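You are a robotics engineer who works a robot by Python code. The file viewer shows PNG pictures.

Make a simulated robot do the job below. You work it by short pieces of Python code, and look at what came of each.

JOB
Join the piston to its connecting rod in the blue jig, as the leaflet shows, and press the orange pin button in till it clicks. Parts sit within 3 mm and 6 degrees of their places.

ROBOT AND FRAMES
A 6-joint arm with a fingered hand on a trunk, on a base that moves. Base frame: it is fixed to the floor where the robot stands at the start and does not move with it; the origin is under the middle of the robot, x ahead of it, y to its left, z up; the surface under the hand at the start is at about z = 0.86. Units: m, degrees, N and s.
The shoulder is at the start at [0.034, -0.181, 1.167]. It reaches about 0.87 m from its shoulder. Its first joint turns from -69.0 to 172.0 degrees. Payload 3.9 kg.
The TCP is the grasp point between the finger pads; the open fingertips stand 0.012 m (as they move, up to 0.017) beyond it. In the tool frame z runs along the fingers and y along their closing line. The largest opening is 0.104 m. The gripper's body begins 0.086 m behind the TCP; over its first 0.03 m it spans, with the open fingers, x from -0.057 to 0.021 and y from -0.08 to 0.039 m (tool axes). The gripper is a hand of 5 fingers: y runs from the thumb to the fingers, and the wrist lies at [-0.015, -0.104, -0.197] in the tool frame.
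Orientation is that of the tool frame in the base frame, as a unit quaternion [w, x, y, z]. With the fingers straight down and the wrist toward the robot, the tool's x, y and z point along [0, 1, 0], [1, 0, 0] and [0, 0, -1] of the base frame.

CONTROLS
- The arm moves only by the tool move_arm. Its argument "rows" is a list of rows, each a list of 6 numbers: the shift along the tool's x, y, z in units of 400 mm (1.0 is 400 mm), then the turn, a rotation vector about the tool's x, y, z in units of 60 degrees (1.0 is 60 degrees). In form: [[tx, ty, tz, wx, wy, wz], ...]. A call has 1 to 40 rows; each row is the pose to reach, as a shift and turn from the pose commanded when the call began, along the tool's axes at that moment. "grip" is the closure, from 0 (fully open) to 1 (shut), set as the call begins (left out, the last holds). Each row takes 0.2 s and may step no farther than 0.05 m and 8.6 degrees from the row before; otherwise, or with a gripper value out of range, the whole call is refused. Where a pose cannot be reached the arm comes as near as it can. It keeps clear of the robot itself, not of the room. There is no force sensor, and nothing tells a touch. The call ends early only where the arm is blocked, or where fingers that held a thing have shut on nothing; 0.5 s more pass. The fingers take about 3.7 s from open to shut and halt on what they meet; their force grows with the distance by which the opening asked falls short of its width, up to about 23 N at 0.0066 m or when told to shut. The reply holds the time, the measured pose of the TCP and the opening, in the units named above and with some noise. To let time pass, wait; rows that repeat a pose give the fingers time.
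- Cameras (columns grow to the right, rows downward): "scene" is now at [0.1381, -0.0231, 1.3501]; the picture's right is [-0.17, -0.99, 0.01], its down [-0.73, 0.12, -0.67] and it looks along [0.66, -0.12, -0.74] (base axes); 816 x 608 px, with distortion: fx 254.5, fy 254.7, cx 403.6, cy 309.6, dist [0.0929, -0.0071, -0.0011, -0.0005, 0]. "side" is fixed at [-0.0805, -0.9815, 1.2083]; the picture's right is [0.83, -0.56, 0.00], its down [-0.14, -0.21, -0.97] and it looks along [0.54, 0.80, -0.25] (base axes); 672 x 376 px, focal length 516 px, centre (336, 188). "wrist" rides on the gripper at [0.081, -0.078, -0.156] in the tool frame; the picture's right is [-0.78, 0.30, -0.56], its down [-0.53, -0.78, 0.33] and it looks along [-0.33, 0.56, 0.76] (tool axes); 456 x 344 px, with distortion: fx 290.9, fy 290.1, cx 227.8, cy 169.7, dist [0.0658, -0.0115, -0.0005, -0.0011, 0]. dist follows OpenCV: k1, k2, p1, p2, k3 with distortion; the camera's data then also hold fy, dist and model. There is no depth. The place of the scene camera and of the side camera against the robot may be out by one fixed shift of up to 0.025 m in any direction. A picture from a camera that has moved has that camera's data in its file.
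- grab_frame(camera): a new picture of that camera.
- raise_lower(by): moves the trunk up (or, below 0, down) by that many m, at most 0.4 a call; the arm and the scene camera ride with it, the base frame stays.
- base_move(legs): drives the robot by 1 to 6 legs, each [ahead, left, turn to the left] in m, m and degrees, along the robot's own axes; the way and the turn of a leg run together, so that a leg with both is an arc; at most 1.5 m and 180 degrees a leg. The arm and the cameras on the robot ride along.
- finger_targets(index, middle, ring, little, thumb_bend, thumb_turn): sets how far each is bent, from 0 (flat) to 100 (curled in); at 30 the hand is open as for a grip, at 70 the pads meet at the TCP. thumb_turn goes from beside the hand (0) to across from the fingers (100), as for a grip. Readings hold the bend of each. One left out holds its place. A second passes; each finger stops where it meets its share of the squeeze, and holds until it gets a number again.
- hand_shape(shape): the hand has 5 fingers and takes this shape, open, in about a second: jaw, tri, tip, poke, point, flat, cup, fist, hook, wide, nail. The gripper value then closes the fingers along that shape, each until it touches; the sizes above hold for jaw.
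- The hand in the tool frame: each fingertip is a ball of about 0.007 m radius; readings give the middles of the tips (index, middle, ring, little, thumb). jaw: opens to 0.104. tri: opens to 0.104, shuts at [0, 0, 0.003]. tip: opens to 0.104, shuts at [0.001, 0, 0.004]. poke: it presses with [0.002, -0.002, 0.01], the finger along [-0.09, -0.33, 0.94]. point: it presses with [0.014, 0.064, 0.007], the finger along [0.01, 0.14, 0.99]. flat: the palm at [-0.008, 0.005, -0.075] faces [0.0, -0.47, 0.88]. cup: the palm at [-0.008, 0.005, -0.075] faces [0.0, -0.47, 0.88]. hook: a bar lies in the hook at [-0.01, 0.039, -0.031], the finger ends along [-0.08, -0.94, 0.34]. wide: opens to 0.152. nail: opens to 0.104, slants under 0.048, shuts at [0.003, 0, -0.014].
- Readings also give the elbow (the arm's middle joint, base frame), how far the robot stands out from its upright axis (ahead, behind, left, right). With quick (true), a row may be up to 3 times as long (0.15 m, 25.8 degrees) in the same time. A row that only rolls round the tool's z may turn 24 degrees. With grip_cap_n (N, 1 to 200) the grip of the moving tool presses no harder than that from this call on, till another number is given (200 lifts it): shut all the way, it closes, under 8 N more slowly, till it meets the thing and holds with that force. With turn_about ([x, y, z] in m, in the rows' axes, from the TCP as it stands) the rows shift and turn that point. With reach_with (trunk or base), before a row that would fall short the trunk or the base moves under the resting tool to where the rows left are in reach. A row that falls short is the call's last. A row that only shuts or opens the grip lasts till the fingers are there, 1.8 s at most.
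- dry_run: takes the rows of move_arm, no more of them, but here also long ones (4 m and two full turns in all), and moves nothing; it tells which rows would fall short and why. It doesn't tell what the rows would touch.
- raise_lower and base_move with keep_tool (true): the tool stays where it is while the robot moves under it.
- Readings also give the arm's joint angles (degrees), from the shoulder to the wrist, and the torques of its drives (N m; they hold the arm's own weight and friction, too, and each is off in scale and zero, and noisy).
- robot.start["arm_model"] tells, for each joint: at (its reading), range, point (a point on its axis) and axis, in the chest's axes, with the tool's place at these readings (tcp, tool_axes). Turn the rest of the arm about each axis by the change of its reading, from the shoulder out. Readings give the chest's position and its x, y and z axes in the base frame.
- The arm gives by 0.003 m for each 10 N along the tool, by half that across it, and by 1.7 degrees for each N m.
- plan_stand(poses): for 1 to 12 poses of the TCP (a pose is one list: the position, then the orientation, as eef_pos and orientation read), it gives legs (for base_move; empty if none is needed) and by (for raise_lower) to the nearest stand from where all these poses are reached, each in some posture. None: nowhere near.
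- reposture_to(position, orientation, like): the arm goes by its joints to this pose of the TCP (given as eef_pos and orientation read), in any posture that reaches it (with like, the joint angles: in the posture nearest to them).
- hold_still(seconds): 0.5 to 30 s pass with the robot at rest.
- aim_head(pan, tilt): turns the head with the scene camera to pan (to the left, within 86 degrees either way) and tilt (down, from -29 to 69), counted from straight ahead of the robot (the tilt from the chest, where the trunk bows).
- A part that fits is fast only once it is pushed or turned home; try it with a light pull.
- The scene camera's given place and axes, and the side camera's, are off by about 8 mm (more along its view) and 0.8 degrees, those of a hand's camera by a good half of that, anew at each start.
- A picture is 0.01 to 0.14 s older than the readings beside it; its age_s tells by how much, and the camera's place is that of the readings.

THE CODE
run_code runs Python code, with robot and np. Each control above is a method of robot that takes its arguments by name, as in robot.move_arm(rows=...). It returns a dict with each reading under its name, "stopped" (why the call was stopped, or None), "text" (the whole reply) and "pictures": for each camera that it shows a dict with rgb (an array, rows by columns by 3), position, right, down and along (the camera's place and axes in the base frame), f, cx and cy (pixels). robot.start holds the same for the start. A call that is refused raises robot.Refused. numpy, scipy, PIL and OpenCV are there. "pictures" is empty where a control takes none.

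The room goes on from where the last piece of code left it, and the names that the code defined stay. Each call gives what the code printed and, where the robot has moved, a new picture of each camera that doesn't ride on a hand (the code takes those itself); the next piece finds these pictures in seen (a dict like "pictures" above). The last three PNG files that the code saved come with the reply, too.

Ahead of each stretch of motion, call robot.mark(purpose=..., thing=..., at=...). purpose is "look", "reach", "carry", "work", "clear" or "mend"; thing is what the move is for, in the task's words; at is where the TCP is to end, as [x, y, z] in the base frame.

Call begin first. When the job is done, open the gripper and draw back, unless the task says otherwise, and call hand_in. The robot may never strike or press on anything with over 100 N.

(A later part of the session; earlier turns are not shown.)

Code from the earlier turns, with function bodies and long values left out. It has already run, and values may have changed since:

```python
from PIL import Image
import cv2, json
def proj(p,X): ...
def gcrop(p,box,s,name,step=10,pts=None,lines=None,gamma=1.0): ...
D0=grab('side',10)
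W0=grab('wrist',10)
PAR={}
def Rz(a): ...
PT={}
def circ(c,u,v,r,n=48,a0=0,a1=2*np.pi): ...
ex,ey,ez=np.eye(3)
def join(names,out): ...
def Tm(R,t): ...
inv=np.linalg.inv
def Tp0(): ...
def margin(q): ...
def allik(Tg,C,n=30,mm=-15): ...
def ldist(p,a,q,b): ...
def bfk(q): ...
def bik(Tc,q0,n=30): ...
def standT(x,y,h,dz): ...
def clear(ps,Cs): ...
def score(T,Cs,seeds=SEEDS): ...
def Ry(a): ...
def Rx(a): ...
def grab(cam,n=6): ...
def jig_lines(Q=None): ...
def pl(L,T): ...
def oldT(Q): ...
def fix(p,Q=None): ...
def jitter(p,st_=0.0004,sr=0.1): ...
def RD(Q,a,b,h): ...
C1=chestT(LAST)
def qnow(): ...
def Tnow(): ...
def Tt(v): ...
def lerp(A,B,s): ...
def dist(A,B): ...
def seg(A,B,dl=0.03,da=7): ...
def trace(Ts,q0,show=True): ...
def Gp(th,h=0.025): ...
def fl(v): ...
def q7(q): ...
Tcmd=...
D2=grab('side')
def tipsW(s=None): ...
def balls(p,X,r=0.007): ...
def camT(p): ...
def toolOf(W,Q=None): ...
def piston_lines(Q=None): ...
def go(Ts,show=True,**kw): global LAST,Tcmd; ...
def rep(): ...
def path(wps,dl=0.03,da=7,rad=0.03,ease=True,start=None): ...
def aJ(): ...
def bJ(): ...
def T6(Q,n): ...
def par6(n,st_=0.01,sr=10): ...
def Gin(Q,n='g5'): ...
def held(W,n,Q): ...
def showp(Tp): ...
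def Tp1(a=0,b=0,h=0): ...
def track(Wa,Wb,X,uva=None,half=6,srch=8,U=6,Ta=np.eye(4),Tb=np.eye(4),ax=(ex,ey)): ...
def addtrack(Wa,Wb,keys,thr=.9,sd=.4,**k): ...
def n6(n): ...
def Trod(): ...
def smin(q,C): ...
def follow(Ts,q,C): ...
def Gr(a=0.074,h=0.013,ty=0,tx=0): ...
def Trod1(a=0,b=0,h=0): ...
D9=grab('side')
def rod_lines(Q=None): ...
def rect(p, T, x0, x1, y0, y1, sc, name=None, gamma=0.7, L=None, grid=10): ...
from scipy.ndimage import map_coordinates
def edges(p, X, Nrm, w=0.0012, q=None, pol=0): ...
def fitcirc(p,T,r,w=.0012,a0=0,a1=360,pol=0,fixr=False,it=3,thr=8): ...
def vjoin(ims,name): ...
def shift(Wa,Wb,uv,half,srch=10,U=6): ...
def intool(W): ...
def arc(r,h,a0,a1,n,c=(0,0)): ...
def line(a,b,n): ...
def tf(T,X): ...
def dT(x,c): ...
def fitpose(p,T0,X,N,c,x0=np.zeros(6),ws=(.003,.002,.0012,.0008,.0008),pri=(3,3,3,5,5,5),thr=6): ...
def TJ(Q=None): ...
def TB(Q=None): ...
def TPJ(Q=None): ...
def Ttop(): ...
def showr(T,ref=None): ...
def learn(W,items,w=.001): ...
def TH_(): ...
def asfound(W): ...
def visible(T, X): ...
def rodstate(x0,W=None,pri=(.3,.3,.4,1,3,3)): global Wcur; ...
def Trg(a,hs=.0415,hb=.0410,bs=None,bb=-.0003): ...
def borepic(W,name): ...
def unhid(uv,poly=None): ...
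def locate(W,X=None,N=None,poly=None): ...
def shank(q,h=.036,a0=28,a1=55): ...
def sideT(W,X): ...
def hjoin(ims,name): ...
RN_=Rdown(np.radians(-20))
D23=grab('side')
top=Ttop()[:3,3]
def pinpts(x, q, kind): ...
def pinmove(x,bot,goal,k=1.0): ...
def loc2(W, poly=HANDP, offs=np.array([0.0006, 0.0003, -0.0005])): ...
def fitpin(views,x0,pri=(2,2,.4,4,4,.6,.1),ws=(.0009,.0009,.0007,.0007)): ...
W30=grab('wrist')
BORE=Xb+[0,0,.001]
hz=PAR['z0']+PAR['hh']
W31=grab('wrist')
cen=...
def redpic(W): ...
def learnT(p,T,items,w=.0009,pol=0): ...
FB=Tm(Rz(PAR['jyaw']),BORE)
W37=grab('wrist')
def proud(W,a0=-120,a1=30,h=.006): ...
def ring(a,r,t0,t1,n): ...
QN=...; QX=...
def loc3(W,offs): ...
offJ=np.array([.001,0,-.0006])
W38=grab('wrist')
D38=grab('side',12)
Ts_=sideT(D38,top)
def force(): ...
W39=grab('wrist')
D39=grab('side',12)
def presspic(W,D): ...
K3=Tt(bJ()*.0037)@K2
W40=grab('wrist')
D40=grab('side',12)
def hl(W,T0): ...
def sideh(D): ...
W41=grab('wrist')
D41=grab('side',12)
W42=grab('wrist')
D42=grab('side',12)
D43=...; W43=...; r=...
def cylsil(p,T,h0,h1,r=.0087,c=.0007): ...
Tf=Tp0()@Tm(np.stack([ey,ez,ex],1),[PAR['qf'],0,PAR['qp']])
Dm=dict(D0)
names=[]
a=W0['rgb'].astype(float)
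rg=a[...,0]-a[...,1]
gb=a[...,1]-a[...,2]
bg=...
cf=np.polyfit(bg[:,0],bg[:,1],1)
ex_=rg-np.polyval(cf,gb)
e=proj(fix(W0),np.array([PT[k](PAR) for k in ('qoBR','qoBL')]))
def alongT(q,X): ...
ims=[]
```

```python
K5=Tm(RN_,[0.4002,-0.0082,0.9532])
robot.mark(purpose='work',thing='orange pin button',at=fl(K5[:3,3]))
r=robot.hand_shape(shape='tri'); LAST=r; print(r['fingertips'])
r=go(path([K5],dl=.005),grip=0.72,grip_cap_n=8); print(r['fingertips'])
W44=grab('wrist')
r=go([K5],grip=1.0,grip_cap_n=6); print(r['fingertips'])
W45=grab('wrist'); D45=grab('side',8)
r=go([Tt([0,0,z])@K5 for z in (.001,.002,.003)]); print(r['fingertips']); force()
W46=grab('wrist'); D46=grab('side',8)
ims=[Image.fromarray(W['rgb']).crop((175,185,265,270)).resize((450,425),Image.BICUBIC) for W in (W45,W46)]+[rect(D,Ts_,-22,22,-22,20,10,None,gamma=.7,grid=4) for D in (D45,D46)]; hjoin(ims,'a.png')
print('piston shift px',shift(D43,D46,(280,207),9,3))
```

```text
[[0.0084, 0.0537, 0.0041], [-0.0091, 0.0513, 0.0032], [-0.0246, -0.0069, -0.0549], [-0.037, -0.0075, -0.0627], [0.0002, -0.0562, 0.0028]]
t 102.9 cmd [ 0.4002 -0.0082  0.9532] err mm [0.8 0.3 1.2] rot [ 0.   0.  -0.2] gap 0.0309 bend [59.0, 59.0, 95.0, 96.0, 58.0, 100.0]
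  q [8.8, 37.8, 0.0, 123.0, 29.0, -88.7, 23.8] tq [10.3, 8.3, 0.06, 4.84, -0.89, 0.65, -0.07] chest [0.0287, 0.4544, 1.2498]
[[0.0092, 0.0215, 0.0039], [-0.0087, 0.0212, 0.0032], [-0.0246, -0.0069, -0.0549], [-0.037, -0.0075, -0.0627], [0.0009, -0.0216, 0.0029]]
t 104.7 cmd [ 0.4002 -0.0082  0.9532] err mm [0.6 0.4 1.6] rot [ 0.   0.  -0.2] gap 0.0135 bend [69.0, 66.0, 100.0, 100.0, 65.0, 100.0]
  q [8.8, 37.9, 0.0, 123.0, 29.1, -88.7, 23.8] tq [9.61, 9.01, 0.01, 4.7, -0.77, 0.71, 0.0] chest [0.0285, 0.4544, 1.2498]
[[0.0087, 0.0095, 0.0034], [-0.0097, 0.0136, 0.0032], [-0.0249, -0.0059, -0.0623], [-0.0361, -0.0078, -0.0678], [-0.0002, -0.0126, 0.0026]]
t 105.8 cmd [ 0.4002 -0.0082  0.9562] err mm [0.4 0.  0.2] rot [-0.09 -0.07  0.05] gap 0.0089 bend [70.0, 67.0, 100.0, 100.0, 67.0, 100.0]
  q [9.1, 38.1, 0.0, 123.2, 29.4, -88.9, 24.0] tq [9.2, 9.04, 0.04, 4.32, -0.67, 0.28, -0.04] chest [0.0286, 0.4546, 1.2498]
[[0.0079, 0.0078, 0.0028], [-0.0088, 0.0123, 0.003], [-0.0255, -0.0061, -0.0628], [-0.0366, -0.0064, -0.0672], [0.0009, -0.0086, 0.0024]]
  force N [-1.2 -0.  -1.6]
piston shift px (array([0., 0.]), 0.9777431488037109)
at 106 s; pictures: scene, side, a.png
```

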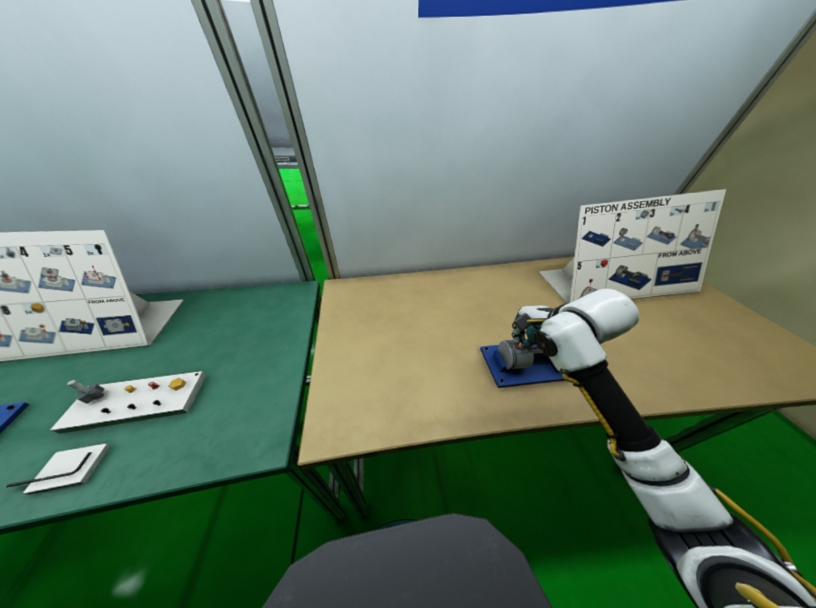

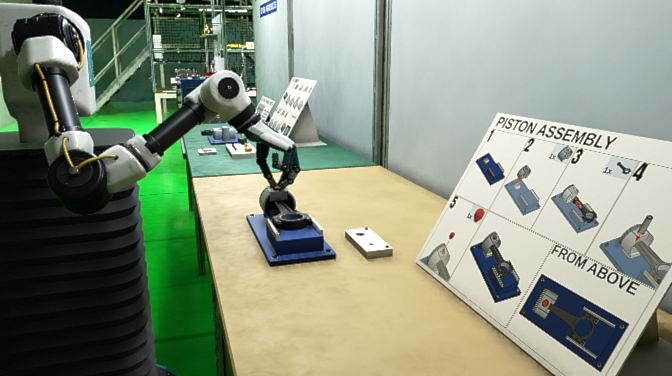

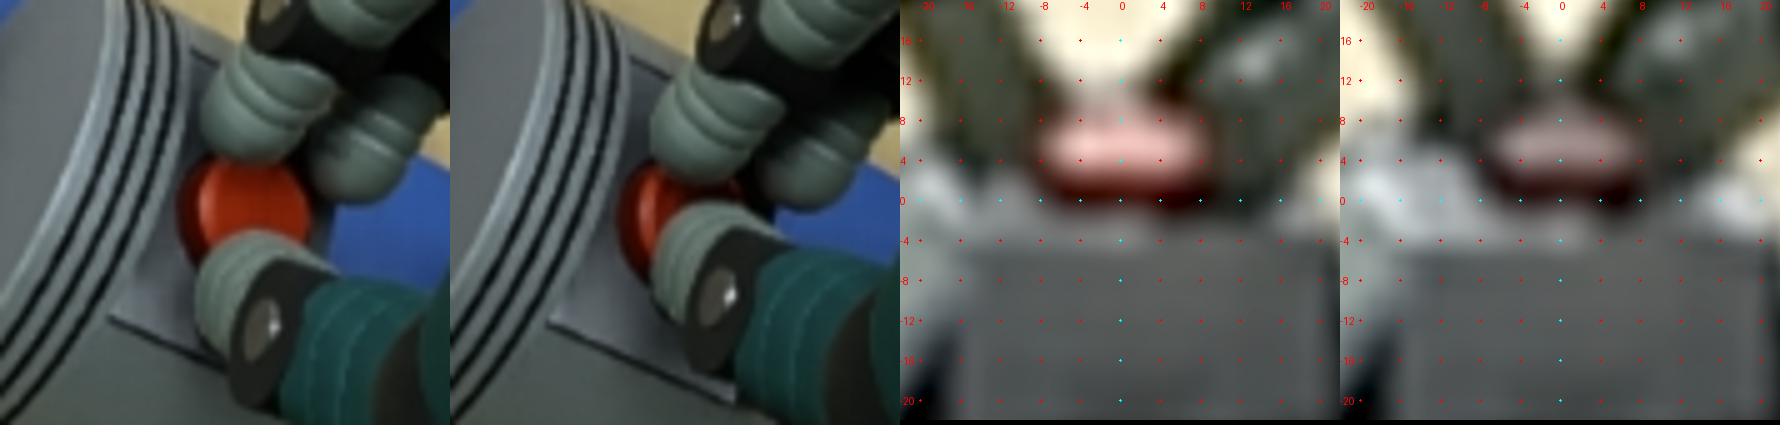

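```python
E1=Tt([0,0,.05])@Tcmd; E2=Tt(ez*.13+aJ()*.05+bJ()*.03)@Tcmd
robot.mark(purpose='clear',thing='orange pin button',at=fl(E2[:3,3]))
Ts=path([E1,E2],dl=.016)
o=follow(Ts,qnow(),C1); print(len(Ts),min(margin(x[0]) for x in o),np.array([x[2] for x in o]).round(3))
r=go(Ts,grip=0.0,grip_cap_n=200)
W47=grab('wrist'); D47=grab('side',12); S47=grab('scene')
print('piston',shift(D9,D47,(268,198),6,3),'button',shift(D43,D47,(277,188),4,3),'rod',shift(D23,D47,(290,216),9,3)); sideh(D47)
gcrop(W47,(60,150,330,344),3.2,'/tmp/a.jpg',step=0,gamma=.8); gcrop(S47,(470,320,620,400),6,'/tmp/b.jpg',step=0,gamma=.8); join(['/tmp/a.jpg','/tmp/b.jpg'],'a.png')
```

```text
12 16.190675326821392 [-0.058 -0.054 -0.051 -0.048 -0.047 -0.046 -0.047 -0.047 -0.048 -0.05  -0.051 -0.051]
t 108.8 cmd [ 0.4156 -0.0645  1.0862] err mm [ 1.7 -0.9  0.9] rot [-0.09 -0.07  0.05] gap 0.0974 bend [31.0, 30.0, 95.0, 96.0, 34.0, 97.0]
  q [30.1, 48.8, 0.0, 116.6, 45.8, -100.3, 23.5] tq [12.59, 10.2, 0.01, 3.57, -0.68, 0.61, 0.02] chest [0.0291, 0.4538, 1.2498]
piston (array([0.1667, 0.    ]), 0.9822834134101868) button (array([0., 0.]), 0.9713892340660095) rod (array([0., 0.]), 0.9919673800468445)
  side edge 2.7
at 112 s; pictures: scene, side, a.png
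```

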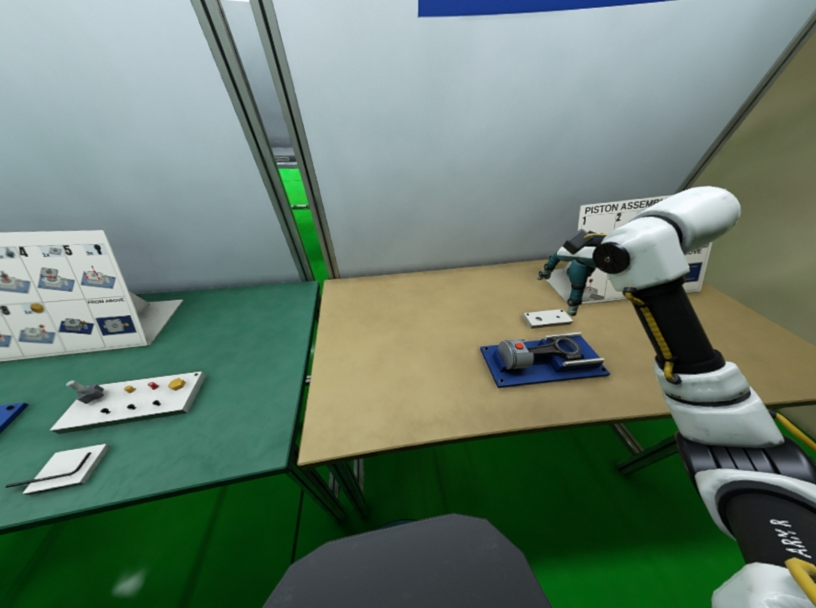

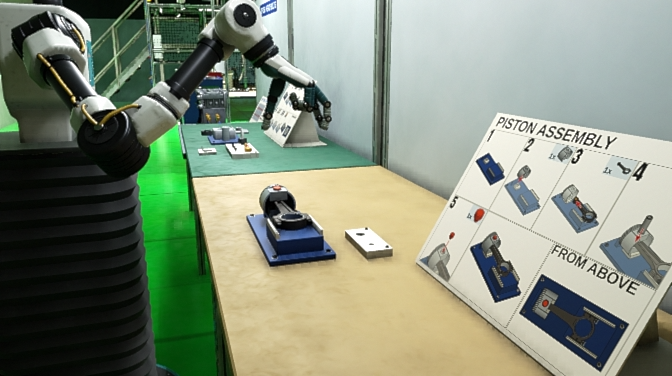

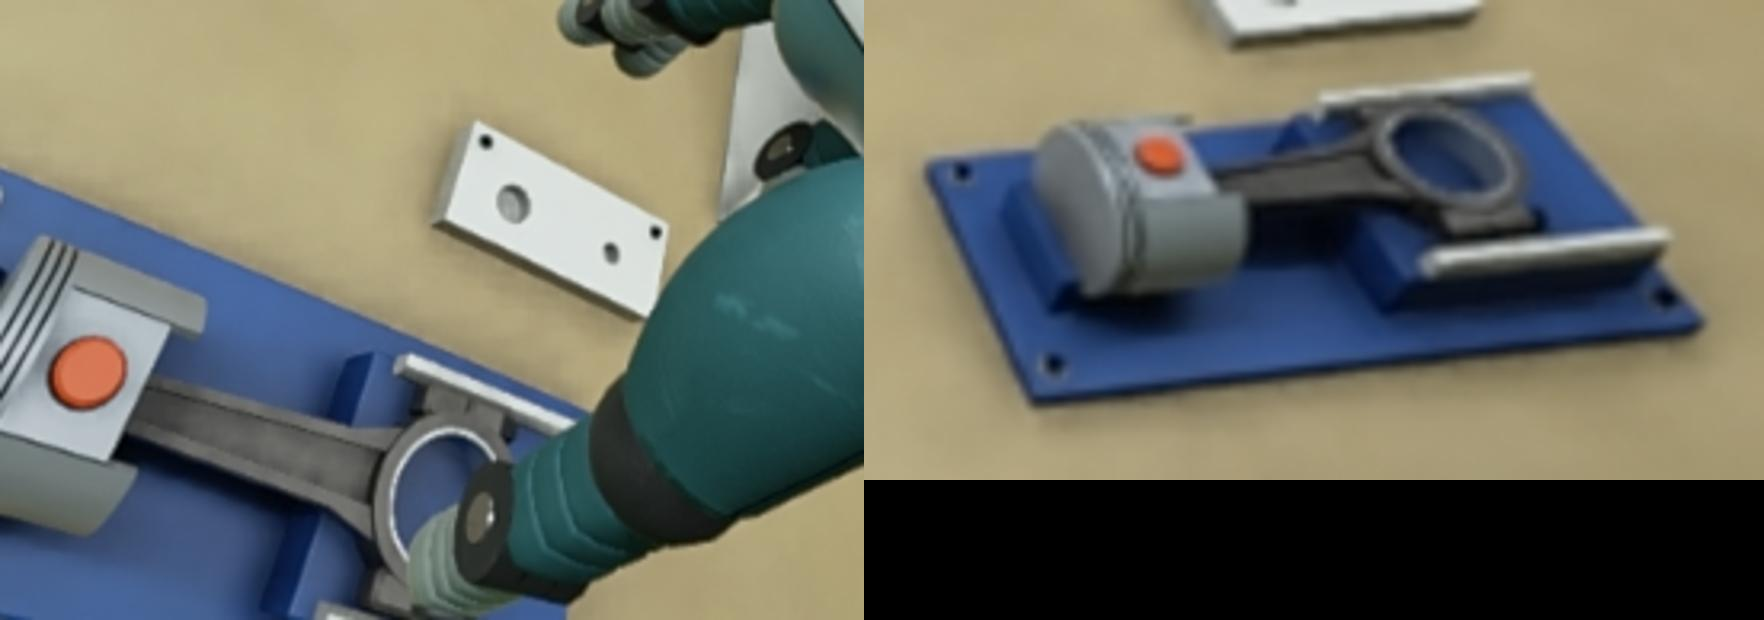

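Request:
hand_in()

```text
Handed in.
```

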